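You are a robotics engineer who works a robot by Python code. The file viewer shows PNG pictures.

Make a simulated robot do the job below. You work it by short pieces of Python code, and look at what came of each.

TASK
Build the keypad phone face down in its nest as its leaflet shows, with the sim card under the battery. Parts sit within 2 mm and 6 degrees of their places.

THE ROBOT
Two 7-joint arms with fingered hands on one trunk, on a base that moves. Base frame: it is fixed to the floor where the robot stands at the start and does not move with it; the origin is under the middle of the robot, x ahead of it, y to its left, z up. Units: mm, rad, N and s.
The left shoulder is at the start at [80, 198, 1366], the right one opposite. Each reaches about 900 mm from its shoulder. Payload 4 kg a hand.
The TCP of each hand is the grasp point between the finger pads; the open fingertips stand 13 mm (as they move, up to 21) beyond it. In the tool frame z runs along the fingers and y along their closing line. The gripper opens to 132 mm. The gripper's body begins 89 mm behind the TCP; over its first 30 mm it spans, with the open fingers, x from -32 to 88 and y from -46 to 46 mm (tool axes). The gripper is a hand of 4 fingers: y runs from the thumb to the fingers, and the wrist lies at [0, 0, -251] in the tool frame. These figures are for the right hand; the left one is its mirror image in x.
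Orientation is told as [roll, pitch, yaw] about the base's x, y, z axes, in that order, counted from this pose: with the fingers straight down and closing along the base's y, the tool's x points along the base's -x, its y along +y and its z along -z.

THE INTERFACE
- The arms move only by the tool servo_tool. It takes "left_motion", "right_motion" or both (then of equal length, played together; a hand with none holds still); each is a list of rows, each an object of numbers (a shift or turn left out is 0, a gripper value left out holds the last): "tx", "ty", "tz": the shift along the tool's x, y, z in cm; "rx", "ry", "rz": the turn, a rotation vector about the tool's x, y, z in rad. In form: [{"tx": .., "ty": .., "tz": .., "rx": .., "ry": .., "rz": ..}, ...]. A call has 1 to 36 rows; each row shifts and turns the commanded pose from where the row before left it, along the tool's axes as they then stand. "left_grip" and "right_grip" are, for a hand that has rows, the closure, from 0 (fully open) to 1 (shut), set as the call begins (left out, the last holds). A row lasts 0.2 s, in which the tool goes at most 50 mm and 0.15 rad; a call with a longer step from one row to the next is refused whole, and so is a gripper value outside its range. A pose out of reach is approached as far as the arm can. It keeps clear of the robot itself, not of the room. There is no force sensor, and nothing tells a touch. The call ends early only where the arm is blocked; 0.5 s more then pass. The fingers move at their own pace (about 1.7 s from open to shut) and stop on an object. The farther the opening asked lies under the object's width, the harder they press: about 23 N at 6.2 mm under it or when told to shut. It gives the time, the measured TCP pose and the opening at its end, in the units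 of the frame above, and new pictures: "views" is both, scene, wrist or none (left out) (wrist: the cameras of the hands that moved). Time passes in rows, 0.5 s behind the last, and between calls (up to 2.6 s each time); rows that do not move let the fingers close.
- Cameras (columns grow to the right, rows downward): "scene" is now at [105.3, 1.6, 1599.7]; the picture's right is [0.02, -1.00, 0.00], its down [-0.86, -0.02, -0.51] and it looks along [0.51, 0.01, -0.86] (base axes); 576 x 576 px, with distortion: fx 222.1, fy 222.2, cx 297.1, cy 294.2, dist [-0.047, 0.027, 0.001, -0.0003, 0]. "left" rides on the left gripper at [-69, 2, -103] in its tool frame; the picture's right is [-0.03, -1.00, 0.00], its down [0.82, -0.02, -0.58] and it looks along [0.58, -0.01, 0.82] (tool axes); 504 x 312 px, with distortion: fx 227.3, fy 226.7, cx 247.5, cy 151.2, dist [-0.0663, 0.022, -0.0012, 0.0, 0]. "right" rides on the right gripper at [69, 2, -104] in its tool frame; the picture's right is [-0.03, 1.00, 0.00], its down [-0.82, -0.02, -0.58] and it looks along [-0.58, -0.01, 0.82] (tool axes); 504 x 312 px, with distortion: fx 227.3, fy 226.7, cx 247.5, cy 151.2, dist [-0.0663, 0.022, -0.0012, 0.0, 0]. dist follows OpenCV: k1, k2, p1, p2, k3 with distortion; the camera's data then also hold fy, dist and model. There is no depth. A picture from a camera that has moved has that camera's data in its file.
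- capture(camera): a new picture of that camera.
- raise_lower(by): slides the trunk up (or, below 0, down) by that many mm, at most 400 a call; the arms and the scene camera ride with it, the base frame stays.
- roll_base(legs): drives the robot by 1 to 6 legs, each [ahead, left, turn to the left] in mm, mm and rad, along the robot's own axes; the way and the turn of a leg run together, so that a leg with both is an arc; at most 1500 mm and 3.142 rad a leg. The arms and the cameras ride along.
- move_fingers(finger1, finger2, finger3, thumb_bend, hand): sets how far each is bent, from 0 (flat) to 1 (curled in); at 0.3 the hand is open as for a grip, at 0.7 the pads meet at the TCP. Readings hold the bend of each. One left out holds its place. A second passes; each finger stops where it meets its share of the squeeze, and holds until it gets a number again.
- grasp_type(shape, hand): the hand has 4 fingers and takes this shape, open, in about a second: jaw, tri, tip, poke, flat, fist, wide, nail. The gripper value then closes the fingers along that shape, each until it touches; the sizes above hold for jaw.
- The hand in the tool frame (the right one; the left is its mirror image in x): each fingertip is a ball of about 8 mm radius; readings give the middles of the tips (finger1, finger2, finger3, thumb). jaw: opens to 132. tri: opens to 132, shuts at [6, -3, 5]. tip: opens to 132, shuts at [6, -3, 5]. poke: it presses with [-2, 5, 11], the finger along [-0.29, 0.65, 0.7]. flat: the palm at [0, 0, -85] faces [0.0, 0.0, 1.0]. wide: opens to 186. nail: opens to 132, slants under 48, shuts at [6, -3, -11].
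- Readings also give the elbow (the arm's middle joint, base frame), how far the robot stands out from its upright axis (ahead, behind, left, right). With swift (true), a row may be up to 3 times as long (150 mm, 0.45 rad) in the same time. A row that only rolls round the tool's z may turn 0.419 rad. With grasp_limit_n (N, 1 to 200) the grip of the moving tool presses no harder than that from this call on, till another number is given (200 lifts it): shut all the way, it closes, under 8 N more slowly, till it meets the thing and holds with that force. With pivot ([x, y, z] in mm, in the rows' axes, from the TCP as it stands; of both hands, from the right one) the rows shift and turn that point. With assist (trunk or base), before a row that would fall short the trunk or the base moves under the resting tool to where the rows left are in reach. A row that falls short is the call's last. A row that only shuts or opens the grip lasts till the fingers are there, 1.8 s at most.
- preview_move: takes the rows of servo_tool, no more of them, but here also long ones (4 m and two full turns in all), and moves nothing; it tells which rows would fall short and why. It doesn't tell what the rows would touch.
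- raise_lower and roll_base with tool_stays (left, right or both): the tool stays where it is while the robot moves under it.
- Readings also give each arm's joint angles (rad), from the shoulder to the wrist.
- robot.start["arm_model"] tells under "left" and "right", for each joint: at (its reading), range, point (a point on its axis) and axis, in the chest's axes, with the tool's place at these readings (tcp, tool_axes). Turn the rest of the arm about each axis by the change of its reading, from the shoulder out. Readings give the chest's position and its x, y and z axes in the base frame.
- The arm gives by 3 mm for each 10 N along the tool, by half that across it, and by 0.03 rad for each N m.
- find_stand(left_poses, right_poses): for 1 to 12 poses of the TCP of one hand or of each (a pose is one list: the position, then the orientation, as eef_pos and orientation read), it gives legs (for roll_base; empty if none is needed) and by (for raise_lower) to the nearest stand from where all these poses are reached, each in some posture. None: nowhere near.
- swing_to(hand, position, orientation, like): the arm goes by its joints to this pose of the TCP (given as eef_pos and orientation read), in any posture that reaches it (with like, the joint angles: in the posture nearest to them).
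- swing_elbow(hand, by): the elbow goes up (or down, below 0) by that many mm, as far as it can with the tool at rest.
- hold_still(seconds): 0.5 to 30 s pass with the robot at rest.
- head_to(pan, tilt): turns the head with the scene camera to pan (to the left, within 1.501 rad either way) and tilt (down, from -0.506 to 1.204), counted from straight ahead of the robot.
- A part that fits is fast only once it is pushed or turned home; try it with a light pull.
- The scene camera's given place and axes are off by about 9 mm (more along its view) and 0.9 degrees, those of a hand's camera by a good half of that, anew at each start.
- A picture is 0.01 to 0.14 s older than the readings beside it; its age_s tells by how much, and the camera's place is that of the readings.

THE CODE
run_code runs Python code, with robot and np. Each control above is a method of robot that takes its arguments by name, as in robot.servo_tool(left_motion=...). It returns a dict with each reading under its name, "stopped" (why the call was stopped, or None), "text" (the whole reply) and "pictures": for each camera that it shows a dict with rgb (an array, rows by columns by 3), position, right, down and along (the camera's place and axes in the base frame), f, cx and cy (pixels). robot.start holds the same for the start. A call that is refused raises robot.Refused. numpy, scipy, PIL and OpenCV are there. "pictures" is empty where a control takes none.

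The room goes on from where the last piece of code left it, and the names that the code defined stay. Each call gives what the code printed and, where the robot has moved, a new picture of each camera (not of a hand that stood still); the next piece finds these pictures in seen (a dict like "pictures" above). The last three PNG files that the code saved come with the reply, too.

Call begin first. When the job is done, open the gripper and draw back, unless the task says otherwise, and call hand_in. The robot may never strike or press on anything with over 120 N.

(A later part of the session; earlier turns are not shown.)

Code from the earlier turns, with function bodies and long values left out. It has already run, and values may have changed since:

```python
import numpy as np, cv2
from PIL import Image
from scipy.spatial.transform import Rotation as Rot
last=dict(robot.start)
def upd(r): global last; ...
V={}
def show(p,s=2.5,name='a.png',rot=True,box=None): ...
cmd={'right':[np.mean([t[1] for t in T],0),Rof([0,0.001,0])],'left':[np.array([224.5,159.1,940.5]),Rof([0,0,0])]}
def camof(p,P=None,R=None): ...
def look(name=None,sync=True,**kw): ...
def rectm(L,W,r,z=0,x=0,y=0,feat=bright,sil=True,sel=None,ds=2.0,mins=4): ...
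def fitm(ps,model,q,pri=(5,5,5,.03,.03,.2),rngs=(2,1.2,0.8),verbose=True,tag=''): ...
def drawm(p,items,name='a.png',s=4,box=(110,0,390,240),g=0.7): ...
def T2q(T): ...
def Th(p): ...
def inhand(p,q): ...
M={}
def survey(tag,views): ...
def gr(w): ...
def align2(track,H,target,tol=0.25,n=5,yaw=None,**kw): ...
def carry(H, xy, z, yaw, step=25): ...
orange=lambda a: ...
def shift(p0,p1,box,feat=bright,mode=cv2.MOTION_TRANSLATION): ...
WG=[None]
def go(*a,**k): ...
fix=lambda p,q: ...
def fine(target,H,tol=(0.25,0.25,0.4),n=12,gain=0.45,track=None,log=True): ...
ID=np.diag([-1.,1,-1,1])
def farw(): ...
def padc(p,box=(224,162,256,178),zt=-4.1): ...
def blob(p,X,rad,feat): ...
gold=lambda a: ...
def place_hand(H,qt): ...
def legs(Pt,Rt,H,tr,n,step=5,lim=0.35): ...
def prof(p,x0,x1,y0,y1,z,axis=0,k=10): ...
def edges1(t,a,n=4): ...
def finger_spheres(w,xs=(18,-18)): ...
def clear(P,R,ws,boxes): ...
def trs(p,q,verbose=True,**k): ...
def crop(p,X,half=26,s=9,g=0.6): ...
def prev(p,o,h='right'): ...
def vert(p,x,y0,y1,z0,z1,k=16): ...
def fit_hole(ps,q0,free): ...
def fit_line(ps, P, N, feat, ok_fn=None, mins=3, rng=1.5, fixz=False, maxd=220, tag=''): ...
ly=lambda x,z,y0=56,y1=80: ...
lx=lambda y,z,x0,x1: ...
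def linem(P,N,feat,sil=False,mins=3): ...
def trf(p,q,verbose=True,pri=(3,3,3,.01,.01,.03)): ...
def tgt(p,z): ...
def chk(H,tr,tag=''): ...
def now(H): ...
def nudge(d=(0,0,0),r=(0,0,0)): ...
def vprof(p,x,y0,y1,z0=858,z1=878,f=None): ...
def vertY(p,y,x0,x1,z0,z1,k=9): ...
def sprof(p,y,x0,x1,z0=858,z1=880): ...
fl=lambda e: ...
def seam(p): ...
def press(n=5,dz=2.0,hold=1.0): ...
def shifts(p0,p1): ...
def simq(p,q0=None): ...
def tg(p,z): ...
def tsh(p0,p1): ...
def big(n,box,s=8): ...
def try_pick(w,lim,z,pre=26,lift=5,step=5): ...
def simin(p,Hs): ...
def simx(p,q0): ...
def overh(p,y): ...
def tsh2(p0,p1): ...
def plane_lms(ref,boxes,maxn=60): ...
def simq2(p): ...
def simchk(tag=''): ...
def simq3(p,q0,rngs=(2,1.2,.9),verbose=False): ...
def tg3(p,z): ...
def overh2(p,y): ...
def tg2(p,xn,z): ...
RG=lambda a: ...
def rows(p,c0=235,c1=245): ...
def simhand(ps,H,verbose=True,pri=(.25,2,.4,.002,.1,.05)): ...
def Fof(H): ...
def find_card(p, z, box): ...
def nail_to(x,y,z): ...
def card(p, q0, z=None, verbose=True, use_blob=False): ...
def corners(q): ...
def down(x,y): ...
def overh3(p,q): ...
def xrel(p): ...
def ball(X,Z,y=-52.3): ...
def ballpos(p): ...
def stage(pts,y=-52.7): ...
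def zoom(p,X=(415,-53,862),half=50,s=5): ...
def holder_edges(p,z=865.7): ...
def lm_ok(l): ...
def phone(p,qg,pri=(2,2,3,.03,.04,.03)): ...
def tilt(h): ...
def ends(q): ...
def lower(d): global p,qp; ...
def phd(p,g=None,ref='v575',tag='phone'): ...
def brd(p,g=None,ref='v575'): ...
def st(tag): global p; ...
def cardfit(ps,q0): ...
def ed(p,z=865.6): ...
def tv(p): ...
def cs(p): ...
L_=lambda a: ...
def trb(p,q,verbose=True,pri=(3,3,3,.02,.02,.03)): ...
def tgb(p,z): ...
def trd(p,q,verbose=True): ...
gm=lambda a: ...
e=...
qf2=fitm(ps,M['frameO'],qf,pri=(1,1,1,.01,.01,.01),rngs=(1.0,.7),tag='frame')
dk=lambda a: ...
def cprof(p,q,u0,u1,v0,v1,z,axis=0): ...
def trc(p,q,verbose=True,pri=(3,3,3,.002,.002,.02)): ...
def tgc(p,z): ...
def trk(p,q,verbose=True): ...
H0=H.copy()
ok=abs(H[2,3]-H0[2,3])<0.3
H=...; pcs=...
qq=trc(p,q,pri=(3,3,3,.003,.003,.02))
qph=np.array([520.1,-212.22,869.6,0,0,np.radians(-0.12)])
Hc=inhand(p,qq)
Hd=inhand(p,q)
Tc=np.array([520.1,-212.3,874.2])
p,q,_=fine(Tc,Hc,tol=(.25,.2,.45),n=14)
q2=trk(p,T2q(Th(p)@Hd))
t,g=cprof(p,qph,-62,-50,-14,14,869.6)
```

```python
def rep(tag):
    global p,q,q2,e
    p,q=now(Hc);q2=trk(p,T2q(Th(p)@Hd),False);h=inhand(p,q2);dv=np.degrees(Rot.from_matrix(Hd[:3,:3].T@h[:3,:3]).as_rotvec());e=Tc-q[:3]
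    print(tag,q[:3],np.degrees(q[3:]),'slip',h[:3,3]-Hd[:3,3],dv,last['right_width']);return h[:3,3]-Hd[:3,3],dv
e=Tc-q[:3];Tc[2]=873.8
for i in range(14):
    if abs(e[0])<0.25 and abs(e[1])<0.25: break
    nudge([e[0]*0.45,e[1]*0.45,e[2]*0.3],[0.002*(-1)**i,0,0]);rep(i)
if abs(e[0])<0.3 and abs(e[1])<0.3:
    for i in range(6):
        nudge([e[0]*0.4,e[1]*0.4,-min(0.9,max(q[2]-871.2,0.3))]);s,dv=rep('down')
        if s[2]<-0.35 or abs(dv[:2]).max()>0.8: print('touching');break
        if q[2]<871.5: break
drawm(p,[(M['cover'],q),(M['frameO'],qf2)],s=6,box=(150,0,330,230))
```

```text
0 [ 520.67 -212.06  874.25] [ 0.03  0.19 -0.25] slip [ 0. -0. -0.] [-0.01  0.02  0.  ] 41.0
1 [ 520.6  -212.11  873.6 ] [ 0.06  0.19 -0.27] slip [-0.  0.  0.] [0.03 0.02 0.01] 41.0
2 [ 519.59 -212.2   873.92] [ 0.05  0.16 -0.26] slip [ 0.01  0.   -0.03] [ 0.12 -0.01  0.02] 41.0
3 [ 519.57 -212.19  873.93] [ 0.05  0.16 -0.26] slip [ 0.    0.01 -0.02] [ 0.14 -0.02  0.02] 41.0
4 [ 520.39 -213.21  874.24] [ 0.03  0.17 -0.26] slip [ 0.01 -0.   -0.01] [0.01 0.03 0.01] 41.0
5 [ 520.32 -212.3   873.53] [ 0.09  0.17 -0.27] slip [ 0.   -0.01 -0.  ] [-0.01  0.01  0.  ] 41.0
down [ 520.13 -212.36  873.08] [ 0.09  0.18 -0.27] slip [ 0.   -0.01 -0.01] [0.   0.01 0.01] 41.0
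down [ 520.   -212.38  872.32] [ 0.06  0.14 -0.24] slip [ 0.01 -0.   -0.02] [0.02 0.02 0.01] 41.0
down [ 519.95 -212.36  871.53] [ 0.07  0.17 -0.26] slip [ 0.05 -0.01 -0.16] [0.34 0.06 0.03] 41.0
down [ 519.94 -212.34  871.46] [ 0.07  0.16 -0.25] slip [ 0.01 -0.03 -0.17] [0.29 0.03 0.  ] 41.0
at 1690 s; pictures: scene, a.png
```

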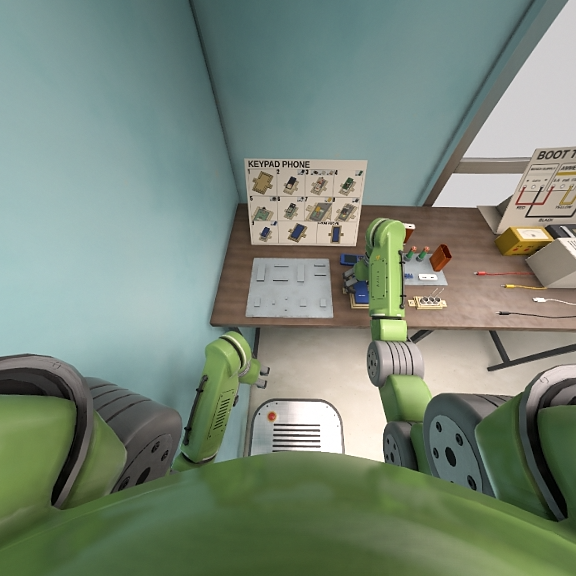

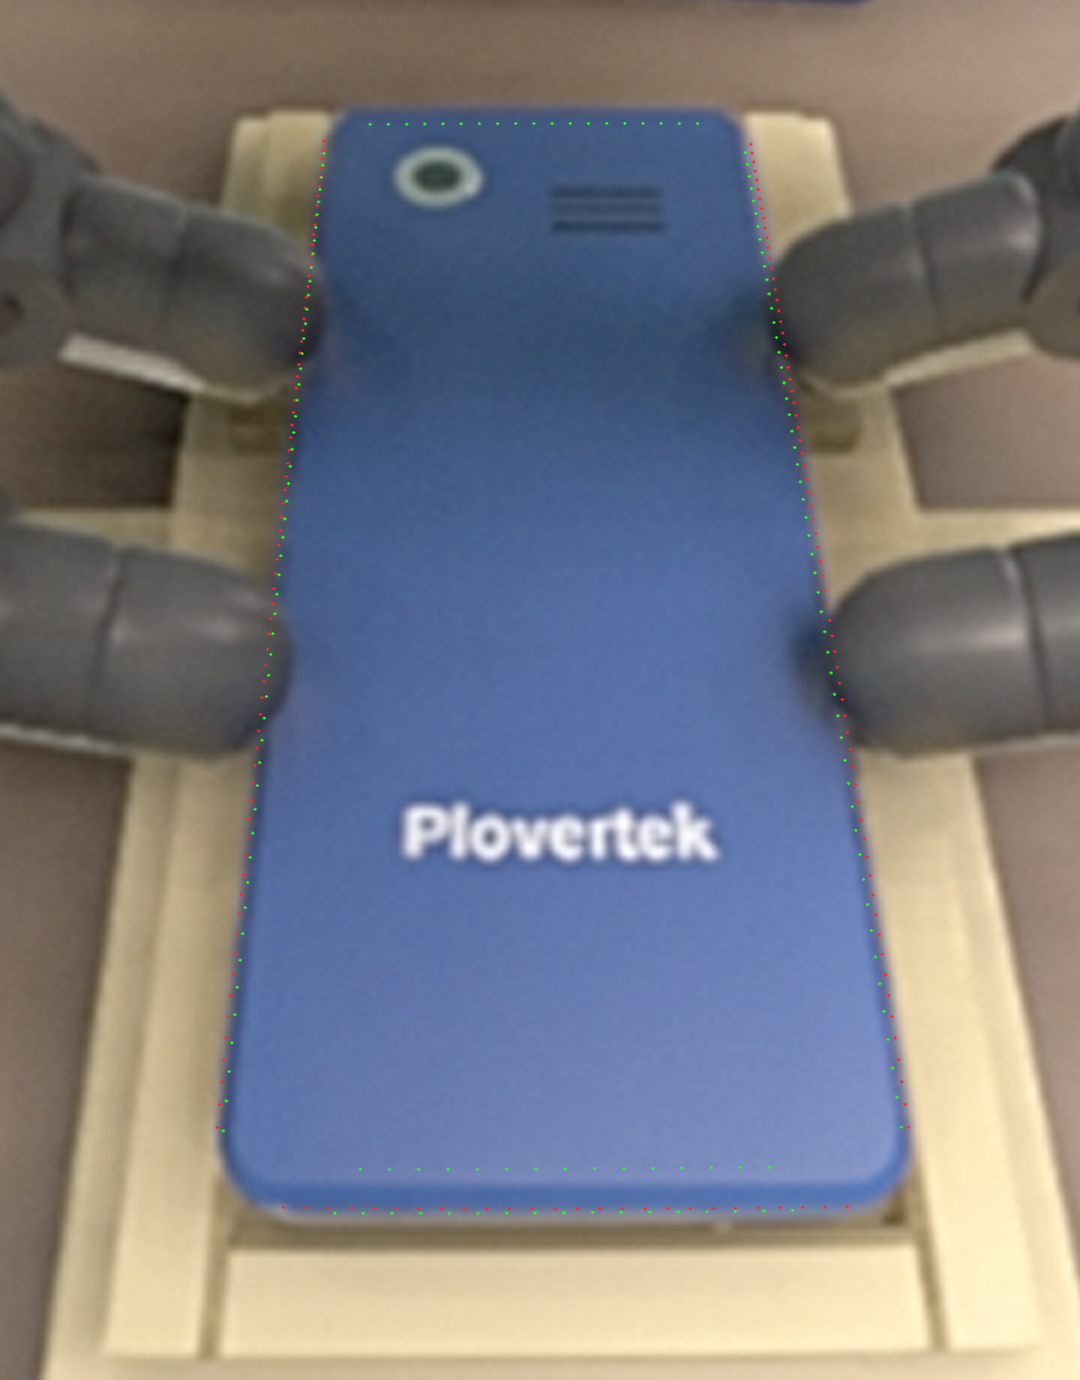

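```python
WG[0]=None
go(d=[0,0,0],grip=gr(46),pad=6,quiet=True);print(last['right_width'],last['right_fingertips'])
p=look();q=trk(p,q2)
go(d=[0,0,4],step=1.5,quiet=True);p=look();q=trk(p,q)
assert q[2]<872.5
go(d=[0,0,30],step=6,quiet=True,grasp_limit_n=200)
upd(robot.grasp_type(shape='wide',hand='right'))
def side(name):
    go([520,-200,925],[0,0,0],quiet=True);go([520,-200,925],[0,0,-1.57],quiet=True)
    go([520,-205,920],[0,-0.7,-1.57],quiet=True);go([520,-205,899],quiet=True,settle=1.0);p=look(name,sync=False);seam(p)
    go([520,-205,925],quiet=True);go([520,-205,925],[0,0,-1.57],quiet=True);go([520,-212,925],[0,0,0],quiet=True);return p
ps=survey('cq',[([480,-213,892],[0,0.1,0]),([520,-213,888],[0,0.1,0]),([535,-175,892],[0,0.1,0]),([535,-245,894],[0,0.1,0]),([560,-213,892],[0,0.1,0])])
for k in ps: trk(k,q)
p=side('cqs0')
Image.fromarray(np.vstack([vertY(V[n],-188.3,452,588,854,896) for n in('bbs0','cqs0')])).save('a.png')
```

```text
47.8 [[18.1, 30.3, -11.2], [-17.6, 30.6, -10.5], [-19.0, -31.3, -10.8], [18.2, -31.4, -10.4]]
loc v711 (10, 64) med 0.58 0.09 P [ 520.   -212.62  868.12] o [-0.0042, 0.0006, 0.0069] dr [ 0.54 -0.15 -0.68] sd [0.04 0.04 0.09]
cover [ 519.7  -212.33  871.65    0.04    0.01   -0.16] ncc 0.980 sd [0.11 0.02 0.2  0.24 0.15 0.03]
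loc v712 (17, 57) med 0.45 0.06 P [ 519.88 -212.87  871.57] o [-0.0037, 0.0006, 0.0066] dr [ 1.19  0.24 -0.18] sd [0.04 0.04 0.09]
cover [ 519.85 -212.32  871.49    0.12   -0.18   -0.15] ncc 0.977 sd [0.11 0.02 0.2  0.28 0.15 0.03]
loc cq0 (31, 114) med 0.45 0.05 P [ 479.74 -213.31  892.4 ] o [0.0004, 0.0983, 0.0075] dr [-0.12  0.49 -0.09] sd [0.05 0.05 0.09]
loc cq1 (43, 124) med 0.43 0.12 P [ 520.37 -212.84  888.71] o [0.0016, 0.0989, 0.0082] dr [-0.07 -0.52  0.52] sd [0.05 0.04 0.07]
loc cq2 (50, 72) med 0.34 0.07 P [ 534.73 -174.02  891.8 ] o [0.0007, 0.0974, 0.0077] dr [-0.28 -0.87 -0.78] sd [0.06 0.05 0.09]
loc cq3 (44, 92) med 0.27 0.06 P [ 535.36 -244.15  894.32] o [0.0007, 0.0972, 0.0079] dr [-0.69  0.04 -0.  ] sd [0.06 0.05 0.09]
loc cq4 (52, 81) med 0.37 0.06 P [ 560.11 -212.18  892.48] o [0.0003, 0.097, 0.008] dr [-0.19 -0.02  0.21] sd [0.05 0.04 0.07]
cover [ 519.02 -212.27  872.38   -0.22    0.3    -0.24] ncc 0.929 sd [0.22 0.03 0.31 0.29 0.17 0.04]
cover [ 519.55 -212.34  871.79   -0.07    0.12   -0.19] ncc 0.957 sd [0.1  0.03 0.29 0.33 0.25 0.04]
cover [ 519.13 -212.41  871.61   -1.01   -0.84   -0.03] ncc 0.901 sd [0.05 0.08 0.26 0.33 0.3  0.1 ]
cover [ 519.18 -212.37  872.15   -0.06    0.18   -0.17] ncc 0.936 sd [0.05 0.06 0.25 0.32 0.28 0.07]
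cover [ 518.45 -213.27  871.28    0.26   -4.01    0.96] ncc 0.792 sd [0.   0.03 0.34 0.33 0.67 0.01]
loc cqs0 (15, 47) med 0.20 0.09 P [ 519.56 -204.97  898.85] o [0.0048, -0.7009, -1.5669] dr [-0.77 -0.33  0.09] sd [0.05 0.1  0.05]
478 [(858.3, 66), (863.9, -195), (864.8, 46), (869.4, 39), (871.8, 52), (874.2, 28)] blue [(858.4, -16), (863.4, 33), (871.7, 19)]
500 [(858.3, 50), (863.9, -131), (864.9, 40), (867.4, -21), (869.4, 35), (871.7, 69)] blue [(863.3, 24), (863.8, 24), (871.7, 22)]
520 [(858.2, -23), (860.7, -96), (867.4, -24), (867.6, -24), (869.6, 33), (872.0, 58)] blue [(860.6, 22), (871.9, 26), (872.4, 23)]
540 [(858.3, 55), (863.8, -140), (864.9, 44), (869.6, 36), (872.1, 50), (874.2, 54)] blue [(863.8, 27), (871.6, 26), (872.1, 30)]
562 [(858.3, 77), (864.0, -189), (864.9, 82), (869.3, 43), (872.1, 44), (874.4, 61)] blue [(863.3, 31), (863.8, 36), (872.1, 31)]
at 1721 s; pictures: scene, right, a.png
```

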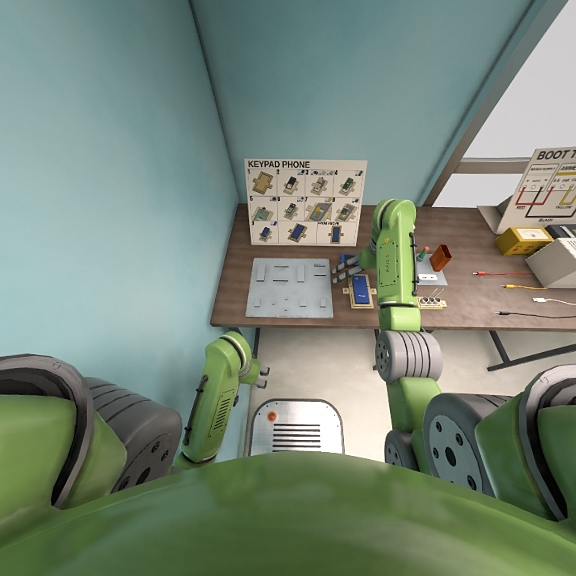

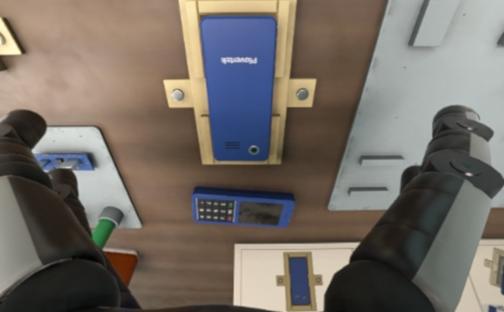

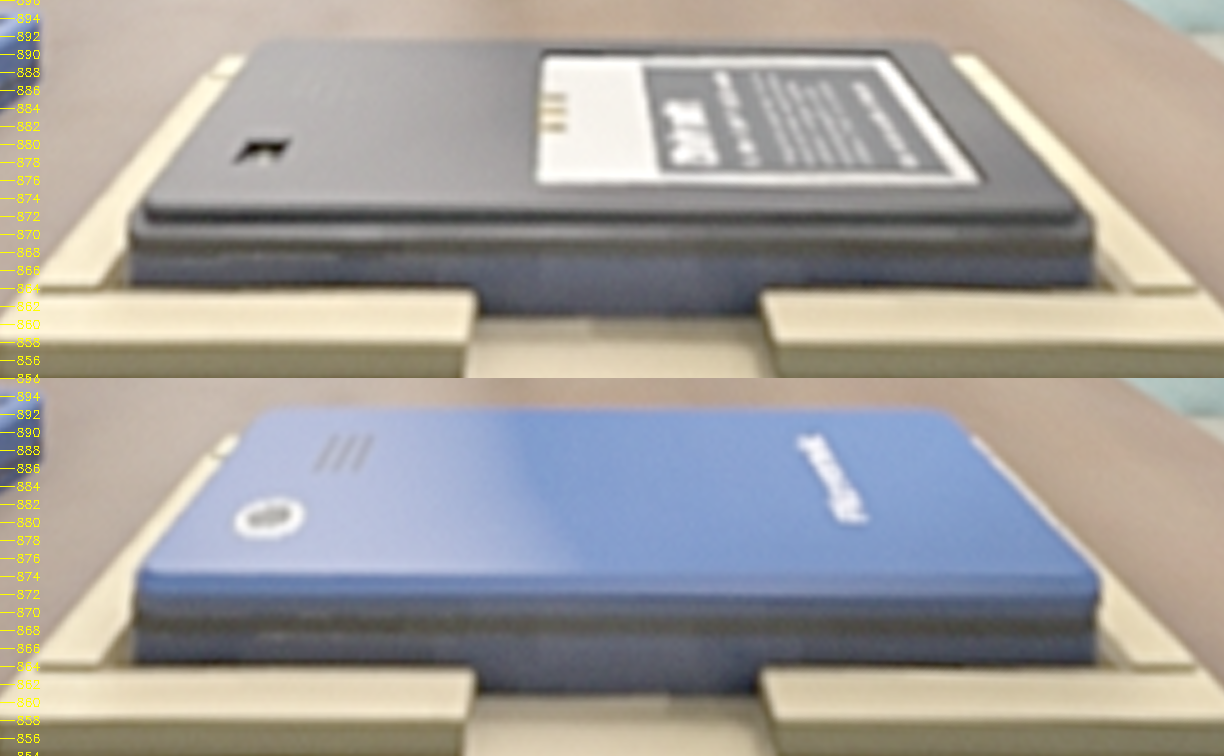

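```python
upd(robot.grasp_type(shape='jaw',hand='right'))
go([520,-212.2,904],[0,0,0],grip=1.0,pad=10,grasp_limit_n=200);upd(robot.hold_still(seconds=1.5))
print(last['right_fingertips'],last['right_width'])
p,_,_=fine([520,-212.3,890.5],ID,tol=(.8,.7,.7),n=3)
p=press(n=6,dz=1.8)
for x in(492,548):
    go([x,-212.3,891],step=8,quiet=True)
    p,_,_=fine([x,-212.3,890.5],ID,tol=(1,.8,.8),n=2,log=False)
    p=press(n=5,dz=1.9)
drawm(p,[],s=5,box=(160,0,320,220))
```

```text
r cmd [ 520.  -212.2  904. ] err [ 1.  -0.2  0.7] mrad [ 3. -2.  5.] w 50.5
[[18.0, 9.1, 6.7], [-17.8, 6.6, 6.4], [-18.2, -7.3, 5.8], [18.3, -10.5, 5.3]] 0.0
0 err [ -0.04  -0.47 -13.7 ]  0.0
1 err [-0.45  0.66 -1.6 ] cmd [  0.    -0.21 -11.64] got [  0.4   -1.12 -12.1 ] 0.0
2 err [ 0.06 -0.19 -0.64] cmd [ 0.    0.3  -1.36] got [-0.51  0.84 -0.96] 0.0
part [ 519.94 -212.11  891.14] [0.19 0.01 0.32] hand [ 519.94 -212.11  891.14] nlm (21, 46)
0 cmd -1.8 got -2.0 [ 518.9 -212.3  889.5] [0.003, -0.002, 0.005] tips z [5.1 6.6 5.1 4.1] y [ 4.8  4.3 -4.5 -6.3]
1 cmd -3.6 got -3.9 [ 519.  -211.4  887.6] [0.003, -0.002, 0.005] tips z [5.1 6.6 5.1 4.1] y [ 4.8  4.3 -4.5 -6.3]
2 cmd -5.4 got -3.3 [ 518.7 -211.9  888.2] [0.002, -0.002, 0.005] tips z [5.1 5.3 5.1 4.1] y [ 4.8  4.7 -4.5 -6.3]
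3 cmd -7.2 got -3.5 [ 519.  -211.7  888. ] [0.003, -0.006, 0.005] tips z [5.1 5.3 5.1 4.1] y [ 4.8  4.7 -4.5 -6.3]
4 cmd -9.0 got -3.5 [ 519.  -211.7  888. ] [0.005, -0.007, 0.002] tips z [5.1 5.3 5.1 4.1] y [ 4.8  4.7 -4.5 -6.3]
5 cmd -10.8 got -3.7 [ 519.1 -211.6  887.8] [0.003, -0.009, 0.002] tips z [5.1 5.  5.1 4.1] y [ 4.8  4.5 -4.5 -6.3]
loc v722 (19, 44) med 0.25 0.05 P [ 520.63 -211.8   887.4 ] o [0.0022, -0.0081, 0.0039] dr [ 0.85 -0.33 -0.14] sd [0.05 0.05 0.11]
back [ 519.1 -211.5  892. ]
part [ 491.53 -211.88  891.33] [0.13 0.05 0.35] hand [ 491.53 -211.88  891.33] nlm (16, 42)
0 cmd -1.9 got -1.4 [ 491.1 -211.5  889.4] [0.002, -0.002, 0.005] tips z [5.1 4.7 5.1 4.1] y [ 4.8  5.1 -4.5 -6.3]
1 cmd -3.8 got -3.9 [ 490.5 -211.4  886.9] [0.002, -0.002, 0.005] tips z [5.1 4.7 5.1 4.1] y [ 4.8  5.1 -4.5 -6.3]
2 cmd -5.7 got -4.0 [ 490.5 -211.4  886.8] [0.002, -0.003, 0.005] tips z [5.1 4.7 5.1 4.1] y [ 4.8  5.1 -4.5 -6.3]
3 cmd -7.6 got -4.2 [ 490.5 -211.3  886.6] [0.001, -0.009, 0.006] tips z [5.1 4.7 5.1 4.1] y [ 4.8  5.1 -4.5 -6.3]
4 cmd -9.5 got -4.3 [ 490.5 -211.2  886.5] [0.001, -0.011, 0.006] tips z [5.1 4.7 5.1 4.1] y [ 4.8  5.1 -4.5 -6.3]
loc v725 (15, 41) med 0.27 0.09 P [ 492.2  -211.85  887.46] o [0.0015, -0.0087, 0.0049] dr [ 0.84 -0.47  0.34] sd [0.06 0.06 0.14]
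back [ 491.6 -211.8  892.5]
part [ 548.75 -212.41  890.21] [0.14 0.04 0.35] hand [ 548.75 -212.41  890.21] nlm (36, 37)
0 cmd -1.9 got -1.1 [ 548.1 -211.4  888.3] [0.003, 0.0, 0.006] tips z [5.1 4.7 5.1 4.1] y [ 4.8  5.1 -4.5 -6.3]
1 cmd -3.8 got -2.0 [ 546.7 -212.9  887.4] [0.003, 0.0, 0.006] tips z [5.1 4.7 5.1 4.1] y [ 4.8  5.1 -4.5 -6.3]
2 cmd -5.7 got -2.3 [ 546.7 -212.8  887.1] [0.002, -0.003, 0.005] tips z [5.1 4.7 5.1 4.1] y [ 4.8  5.1 -4.5 -6.3]
3 cmd -7.6 got -2.3 [ 546.8 -212.8  887.1] [0.002, -0.005, 0.005] tips z [5.1 4.7 5.1 4.1] y [ 4.8  5.1 -4.5 -6.3]
4 cmd -9.5 got -2.4 [ 546.8 -212.9  887. ] [0.003, -0.007, 0.006] tips z [5.1 4.7 5.1 4.1] y [ 4.8  5.1 -4.5 -6.3]
loc v728 (34, 36) med 0.28 0.04 P [ 548.75 -212.66  887.66] o [0.0027, -0.0067, 0.0062] dr [1.11 0.14 0.38] sd [0.06 0.05 0.08]
back [ 547.6 -213.6  890.2]
at 1763 s; pictures: scene, right, a.png
```

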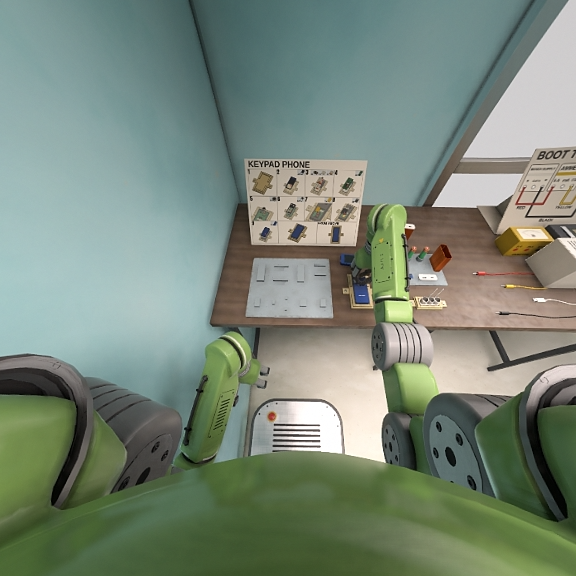

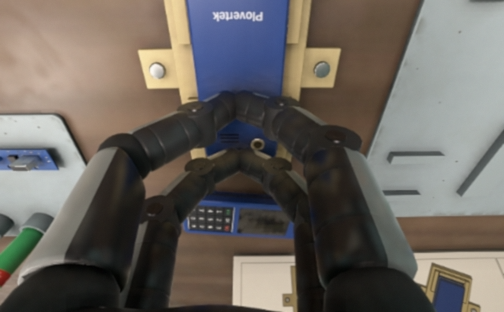

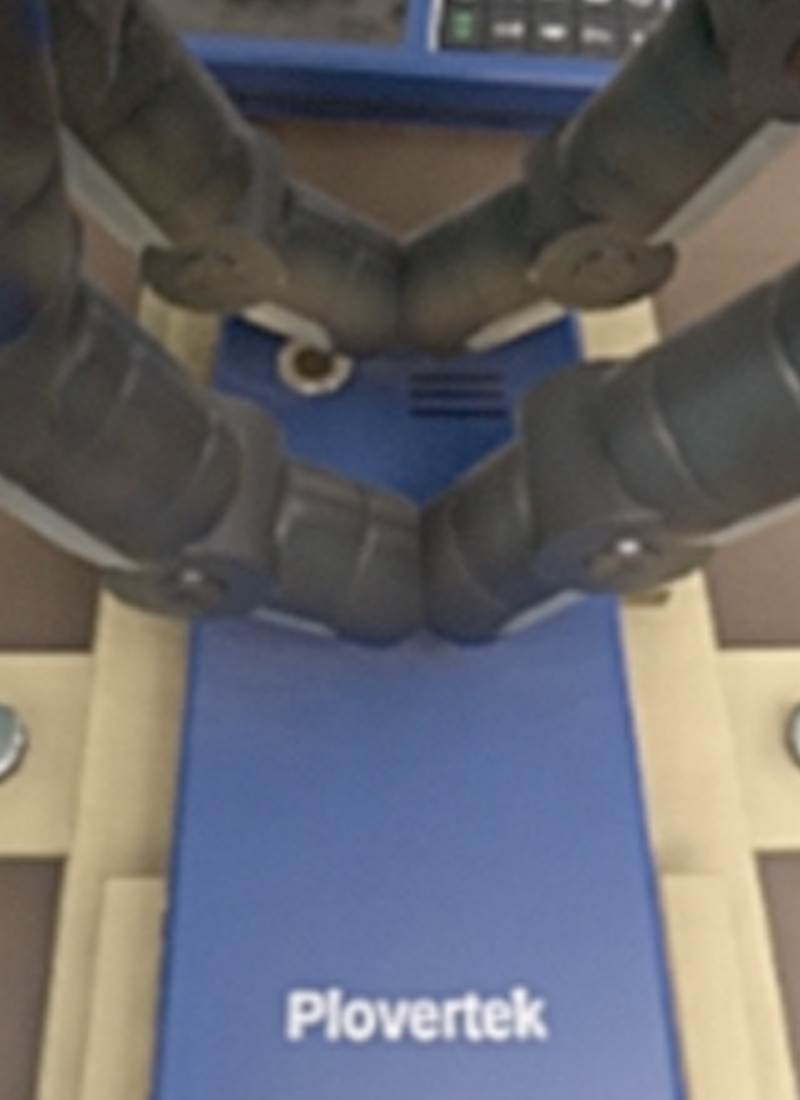

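```python
go(d=[0,0,22],quiet=True,step=8)
upd(robot.grasp_type(shape='nail',hand='right'))
go([492,-212.3,895],[0,0,-0.002],grip=gr(46),pad=9,grasp_limit_n=200);upd(robot.hold_still(seconds=1.0))
go([492,-212.3,878],quiet=True,step=6);print(last['right_width'])
p,_,_=fine([492,-212.35,873],ID,tol=(1,.5,.7),n=3,log=False)
p,_,_=fine([492,-212.35,868.9],ID,tol=(1,.5,.3),n=7,log=False)
qz=trk(p,np.array([520,-212.3,871.5,0,0,-0.003]))
go(d=[0,0,0],grip=gr(42.7),pad=4,grasp_limit_n=200,quiet=True)
go(d=[0,0,0],grip=gr(38.0),pad=9,grasp_limit_n=2);p0=look();q0_=trk(p0,qz)
go(d=[0,0,2.5],step=1);p1=look();q1_=trk(p1,q0_+[0,0,1.6,0,0.03,0])
Image.fromarray(np.vstack([drawm(k,[],s=8,box=(170,45,310,105),name=None,g=0.6) for k in(p0,p1)])).save('a.png')
for k in(p0,p1):
    a=k['rgb'][50:100,215:262].astype(np.float32).mean(1);from scipy.interpolate import CubicSpline;t=np.arange(50,99,0.1);g=CubicSpline(np.arange(50,100),a)(t);print(fl(edges1(t,L_(g),8)),fl(edges1(t,g[:,2]-g[:,0],4)))
```

```text
r cmd [ 492.  -212.3  895. ] err [-0.3 -0.2  1.8] mrad [-6. -3. -2.] w 48.0
48.0
part [ 492.31 -212.85  873.24] [-0.42 -0.06 -0.18] hand [ 492.31 -212.85  873.24] nlm (15, 68)
part [ 491.84 -212.14  868.83] [-0.36 -0.06 -0.18] hand [ 491.84 -212.14  868.83] nlm (14, 71)
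cover [ 519.93 -212.35  872.14   -0.12    0.09   -0.13] ncc 0.945 sd [0.21 0.03 0.24 0.21 0.14 0.05]
r cmd [ 491.84 -212.14  868.83] err [-0.24  0.34  1.37] mrad [0. 1. 0.] w 40.9
loc v736 (14, 69) med 0.73 0.07 P [ 491.78 -212.31  869.18] o [-0.0069, 0.0002, -0.0026] dr [ 0.5  -0.11 -0.57] sd [0.05 0.04 0.09]
cover [ 519.88 -212.41  872.12    0.05    0.     -0.35] ncc 0.941 sd [0.21 0.03 0.24 0.21 0.14 0.04]
r cmd [ 491.78 -212.31  871.68] err [ 0.22  1.11 -0.98] mrad [ 1. -2. -0.] w 40.3
loc v737 (12, 66) med 0.69 0.05 P [ 491.93 -212.54  870.85] o [-0.0059, -0.0004, -0.0029] dr [ 0.31 -0.73 -0.02] sd [0.05 0.04 0.1 ]
cover [ 519.89 -212.58  872.36   -0.56    0.46   -0.57] ncc 0.941 sd [0.21 0.03 0.24 0.21 0.13 0.04]
[(53.5, 5), (56.5, 33), (68.6, -28), (71.1, 28), (85.7, -32), (91.3, -13), (93.3, 20), (95.1, 8)] [(56.5, -9), (71.3, -5), (86.1, 16), (94.7, 20)]
[(52.5, 5), (55.4, 28), (67.4, -22), (69.6, 27), (83.8, -35), (87.9, 5), (90.1, -12), (91.7, 21)] [(55.3, -9), (69.9, -5), (84.5, 16), (93.5, 21)]
at 1782 s; pictures: scene, right, a.png
```

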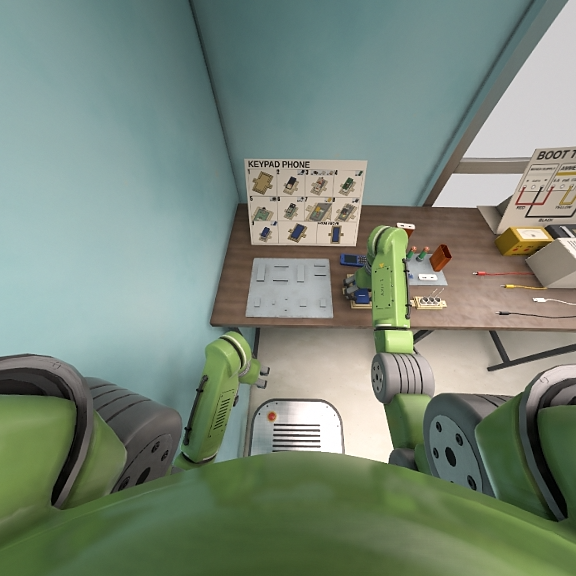

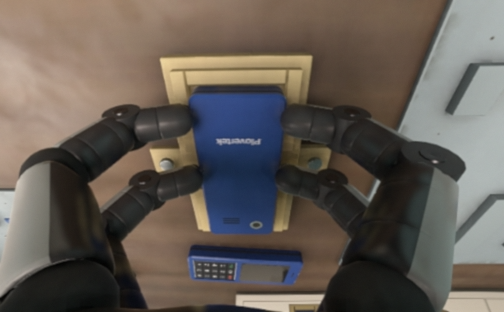

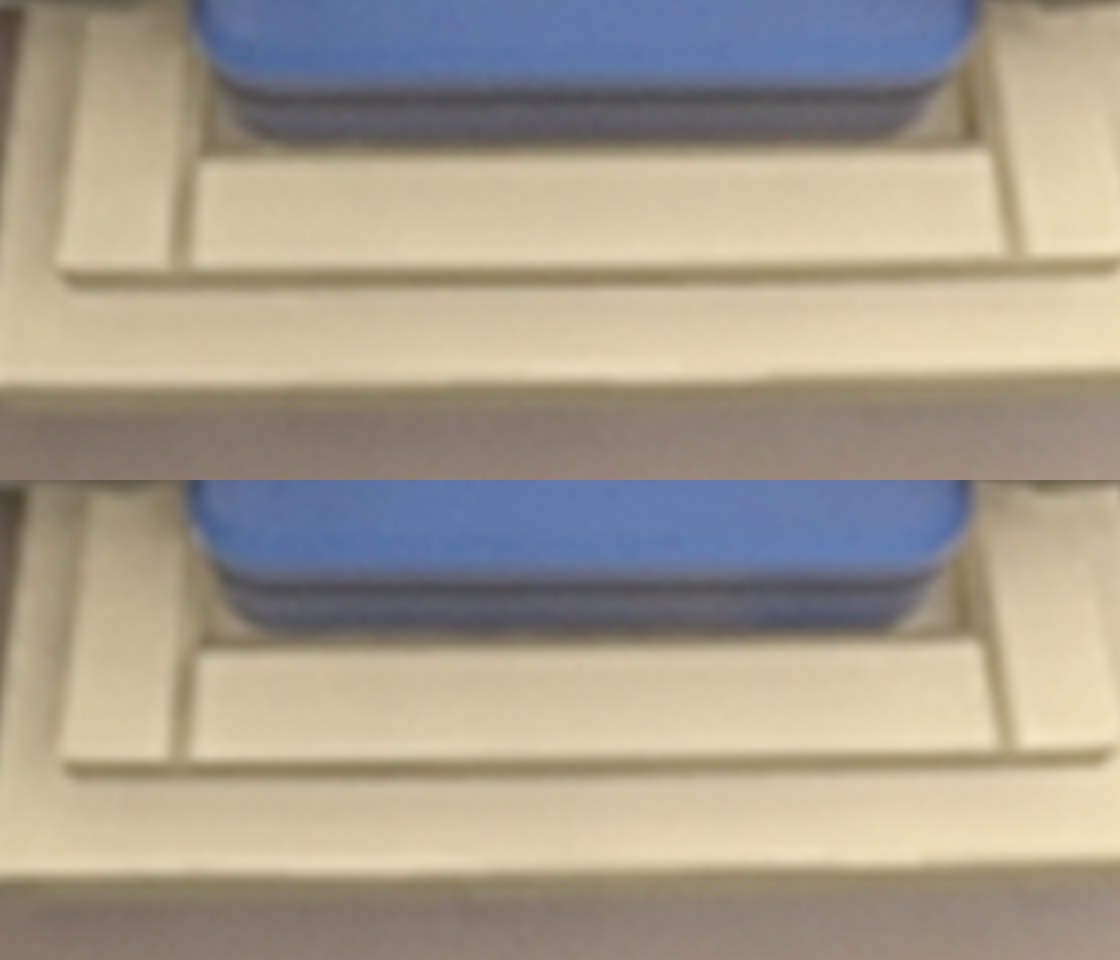

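```python
print(p0['tips'].tolist(),p1['tips'].tolist())
for nme,box in dict(nearL=(284,104,312,138),nearR=(166,104,194,138),farL=(277,165,300,195),farR=(180,165,204,195)).items(): print(nme,shift(p0,p1,box))
go(d=[0,0,1.3],step=0.7);p2=look();q2_=trk(p2,q1_+[0,0,0.5,0,0.01,0]);print(last['right_fingertips'])
Image.fromarray(np.vstack([drawm(k,[],s=7,box=(160,62,320,145),name=None,g=0.6) for k in(p0,p2)])).save('a.png')
for k in(p0,p1,p2):
    a=k['rgb'][50:100,215:262].astype(np.float32).mean(1);t=np.arange(50,99,0.1);g=CubicSpline(np.arange(50,100),a)(t);print(fl(edges1(t,L_(g),8)),fl(edges1(t,g[:,2]-g[:,0],4)))
```

```text
[[17.7, 28.1, -11.1], [-17.3, 27.9, -11.6], [-17.5, -28.6, -10.8], [18.1, -28.4, -10.5]] [[17.7, 28.1, -11.1], [-17.3, 27.9, -11.6], [-17.5, -28.6, -10.8], [17.3, -28.6, -10.7]]
nearL [-0.38  0.06  0.98]
nearR [ 0.67 -0.2   0.98]
farL [-0.38  0.59  0.99]
farR [ 0.12 -0.01  0.98]
r cmd [ 491.93 -212.54  872.15] err [-1.13  0.34 -0.75] mrad [ 1. -2. -0.] w 38.2
loc v738 (10, 66) med 0.52 0.05 P [ 491.98 -212.6   872.76] o [-0.005, -0.001, -0.0026] dr [ 0.29 -0.39  0.02] sd [0.05 0.05 0.1 ]
cover [ 520.13 -211.62  873.09   -3.57   -0.12   -0.27] ncc 0.929 sd [0.2  0.03 0.24 0.22 0.13 0.05]
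[[17.1, 26.8, -10.9], [-17.2, 26.3, -11.1], [-17.7, -27.0, -11.3], [17.9, -27.0, -10.1]]
[(53.5, 5), (56.5, 33), (68.6, -28), (71.1, 28), (85.7, -32), (91.3, -13), (93.3, 20), (95.1, 8)] [(56.5, -9), (71.3, -5), (86.1, 16), (94.7, 20)]
[(52.5, 5), (55.4, 28), (67.4, -22), (69.6, 27), (83.8, -35), (87.9, 5), (90.1, -12), (91.7, 21)] [(55.3, -9), (69.9, -5), (84.5, 16), (93.5, 21)]
[(54.4, 31), (66.4, -24), (68.5, 29), (82.5, -35), (85.3, -19), (87.2, 4), (89.1, -8), (91.1, 16)] [(54.3, -9), (68.7, -4), (83.8, 14), (92.4, 20)]
at 1783 s; pictures: scene, a.png
```

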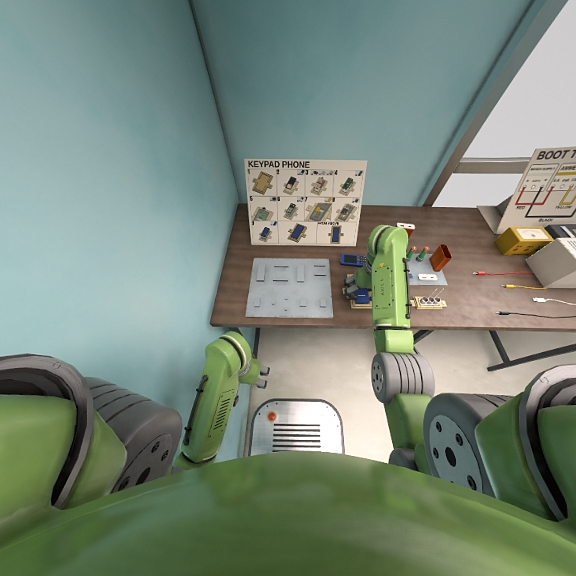

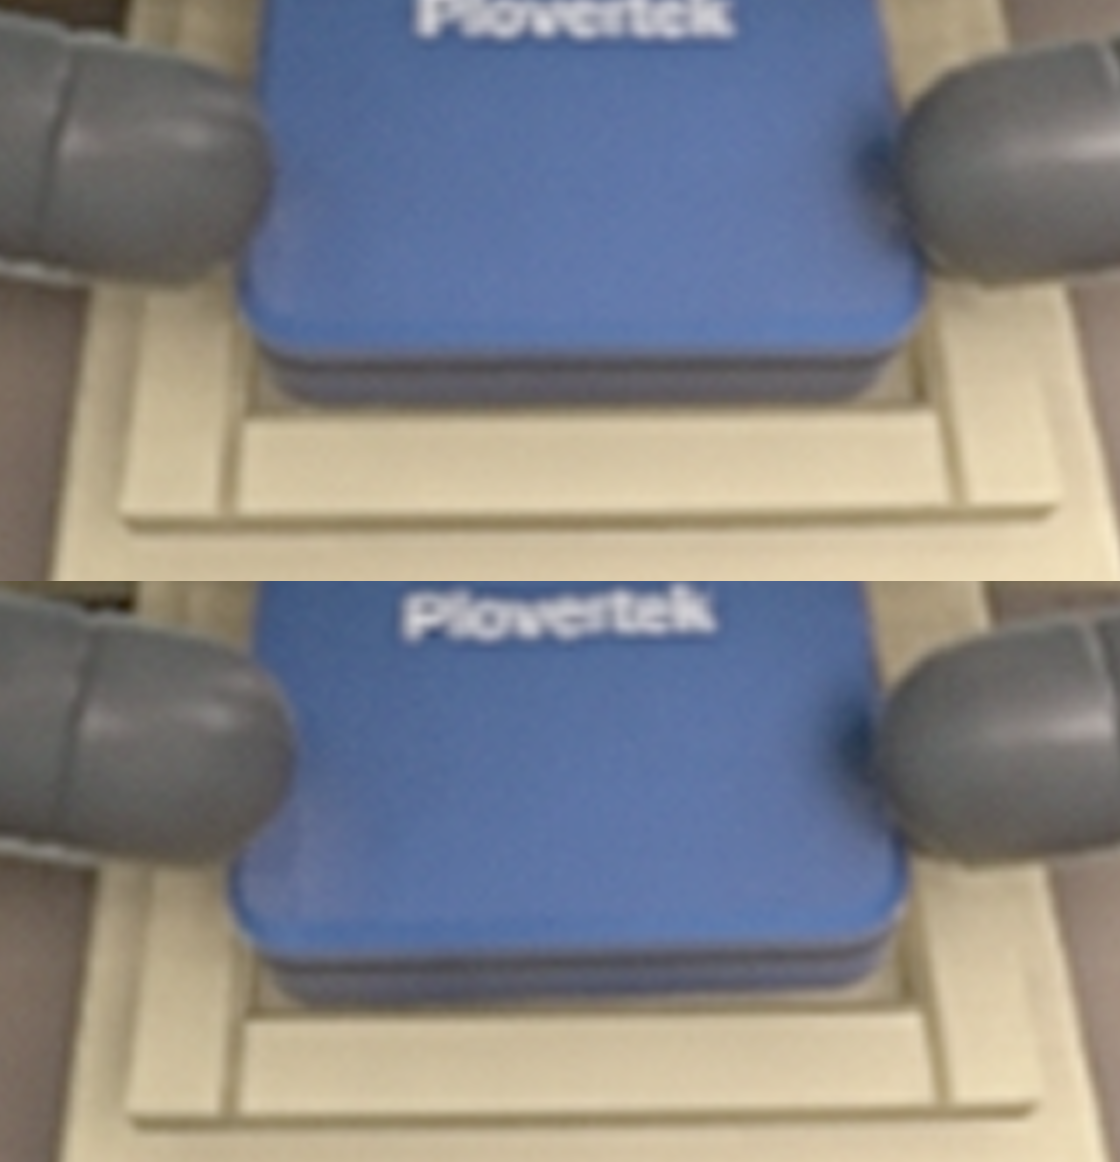

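```python
go(d=[0,0,-2.4],step=0.6,quiet=True);p=look();q=trk(p,q2_*[1,1,1,0.3,1,1]-[0,0.5,0.8,0,0,0])
go(d=[0,0,0],grip=gr(46),pad=8,quiet=True);print(last['right_width'],last['right_fingertips'])
p=look();q=trk(p,q0_)
go(d=[0,0,5],step=1.5,quiet=True);p=look();q=trk(p,q0_)
drawm(p,[],s=5,box=(150,45,330,250))
```

```text
loc v739 (13, 68) med 0.65 0.06 P [ 491.69 -212.6   870.88] o [-0.0053, -0.001, -0.0032] dr [-0.16 -0.05 -0.42] sd [0.05 0.04 0.1 ]
cover [ 519.61 -212.34  872.04    0.06    0.12   -0.21] ncc 0.936 sd [0.2  0.03 0.24 0.22 0.13 0.04]
47.9 [[18.1, 30.9, -9.9], [-17.7, 32.7, -11.8], [-18.4, -31.1, -10.9], [18.7, -30.7, -10.3]]
loc v740 (14, 69) med 0.60 0.06 P [ 491.73 -212.49  870.7 ] o [-0.0065, -0.001, -0.0031] dr [-0.21  0.06 -0.44] sd [0.05 0.04 0.09]
cover [ 519.61 -212.37  872.15   -0.28    0.14   -0.23] ncc 0.947 sd [0.2  0.03 0.23 0.22 0.13 0.04]
loc v741 (15, 68) med 0.72 0.05 P [ 491.6  -212.43  874.7 ] o [-0.007, -0.001, -0.003] dr [ 0.65 -1.09  0.15] sd [0.05 0.05 0.1 ]
cover [ 519.91 -212.31  871.83    0.09   -0.01   -0.19] ncc 0.947 sd [0.21 0.03 0.26 0.23 0.14 0.05]
at 1789 s; pictures: scene, right, a.png
```

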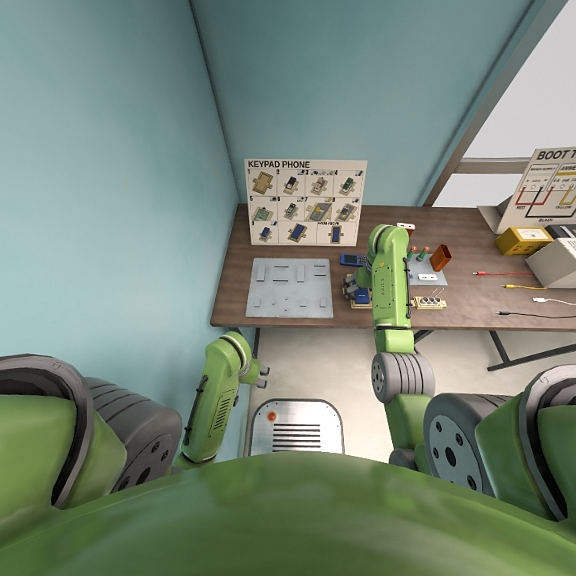

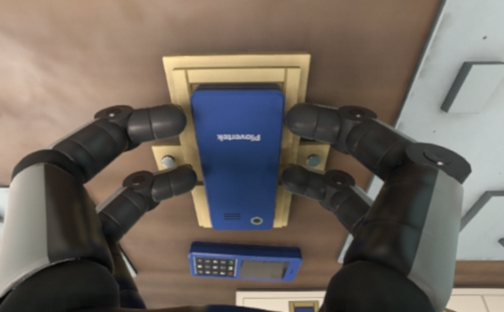

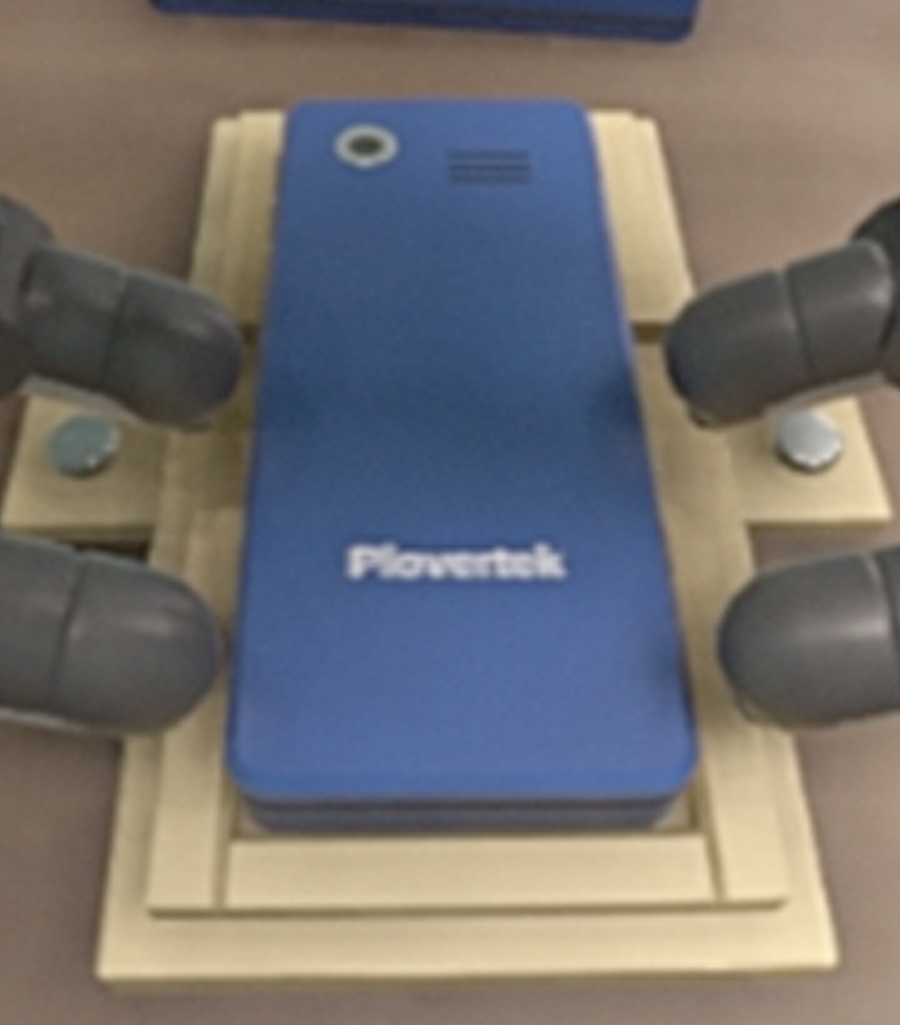

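```python
go(d=[0,0,30],step=8,quiet=True,grasp_limit_n=200)
upd(robot.grasp_type(shape='wide',hand='right'))
ps=survey('cr',[([480,-213,893],[0,0.1,0]),([520,-213,890],[0,0.1,0]),([535,-175,893],[0,0.1,0]),([535,-245,894],[0,0.1,0])])
for k in ps[:2]: trk(k,q)
M['coverS']=[rectm(112,48,5,feat=dk,sil=True,ds=1.5)]
fitm(ps,M['coverS'],[520,-212.3,871.6,0,0,0],pri=(2,2,2,.02,.02,.02),rngs=(1.2,.8),tag='cover outline')
p=side('crs0')
Image.fromarray(np.vstack([vertY(V[n],-188.3,452,588,854,896) for n in('cqs0','crs0')])).save('a.png')
show(ps[1],2.5,'b.png')
```

```text
loc cr0 (34, 115) med 0.48 0.06 P [ 480.14 -212.99  893.21] o [0.0039, 0.0974, -0.0028] dr [ 0.42  0.01 -1.17] sd [0.05 0.05 0.09]
loc cr1 (43, 124) med 0.35 0.12 P [ 520.54 -212.75  890.87] o [0.0042, 0.0963, -0.0027] dr [0.48 0.2  0.26] sd [0.05 0.04 0.07]
loc cr2 (53, 72) med 0.31 0.07 P [ 535.24 -174.71  893.72] o [0.0041, 0.0954, -0.0032] dr [-0.29 -0.58  0.71] sd [0.06 0.05 0.09]
loc cr3 (44, 93) med 0.29 0.07 P [ 534.82 -244.45  894.67] o [0.0033, 0.0949, -0.0034] dr [ 0.2   0.1  -0.42] sd [0.07 0.05 0.09]
cover [ 518.96 -212.33  873.11   -0.22    0.7    -0.23] ncc 0.934 sd [0.24 0.03 0.35 0.27 0.19 0.05]
cover [ 519.76 -212.36  872.2    -0.07    0.38   -0.24] ncc 0.950 sd [0.1  0.03 0.3  0.32 0.25 0.04]
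cover outline [ 519.31 -212.32  872.21   -0.23   -0.19   -0.21] sd [0.04 0.01 0.03 0.09 0.05 0.02] n 553 med 0.10
loc crs0 (14, 47) med 0.26 0.08 P [ 520.45 -204.99  898.89] o [0.0052, -0.6939, -1.5743] dr [ 0.39 -0.03 -0.36] sd [0.05 0.1  0.05]
478 [(858.2, 59), (863.9, -176), (864.8, 51), (869.4, 39), (871.8, 53), (874.3, 22)] blue [(858.3, -18), (863.7, 35), (872.0, 21)]
500 [(858.2, 47), (863.8, -130), (864.8, 34), (867.4, -21), (869.7, 33), (871.9, 61)] blue [(863.2, 24), (863.7, 26), (872.1, 23)]
520 [(858.2, -26), (860.7, -85), (867.4, -22), (869.6, 32), (872.0, 54), (874.3, 18)] blue [(860.5, 22), (872.0, 30), (872.4, 27)]
540 [(858.3, 47), (863.9, -135), (865.0, 39), (869.4, 34), (872.1, 49), (874.2, 53)] blue [(863.9, 28), (871.7, 30), (872.2, 33)]
562 [(858.3, 63), (863.9, -194), (865.1, 36), (869.5, 53), (871.9, 44), (874.2, 67)] blue [(863.4, 39), (864.0, 35), (872.3, 33)]
at 1815 s; pictures: scene, right, a.png, b.png
```

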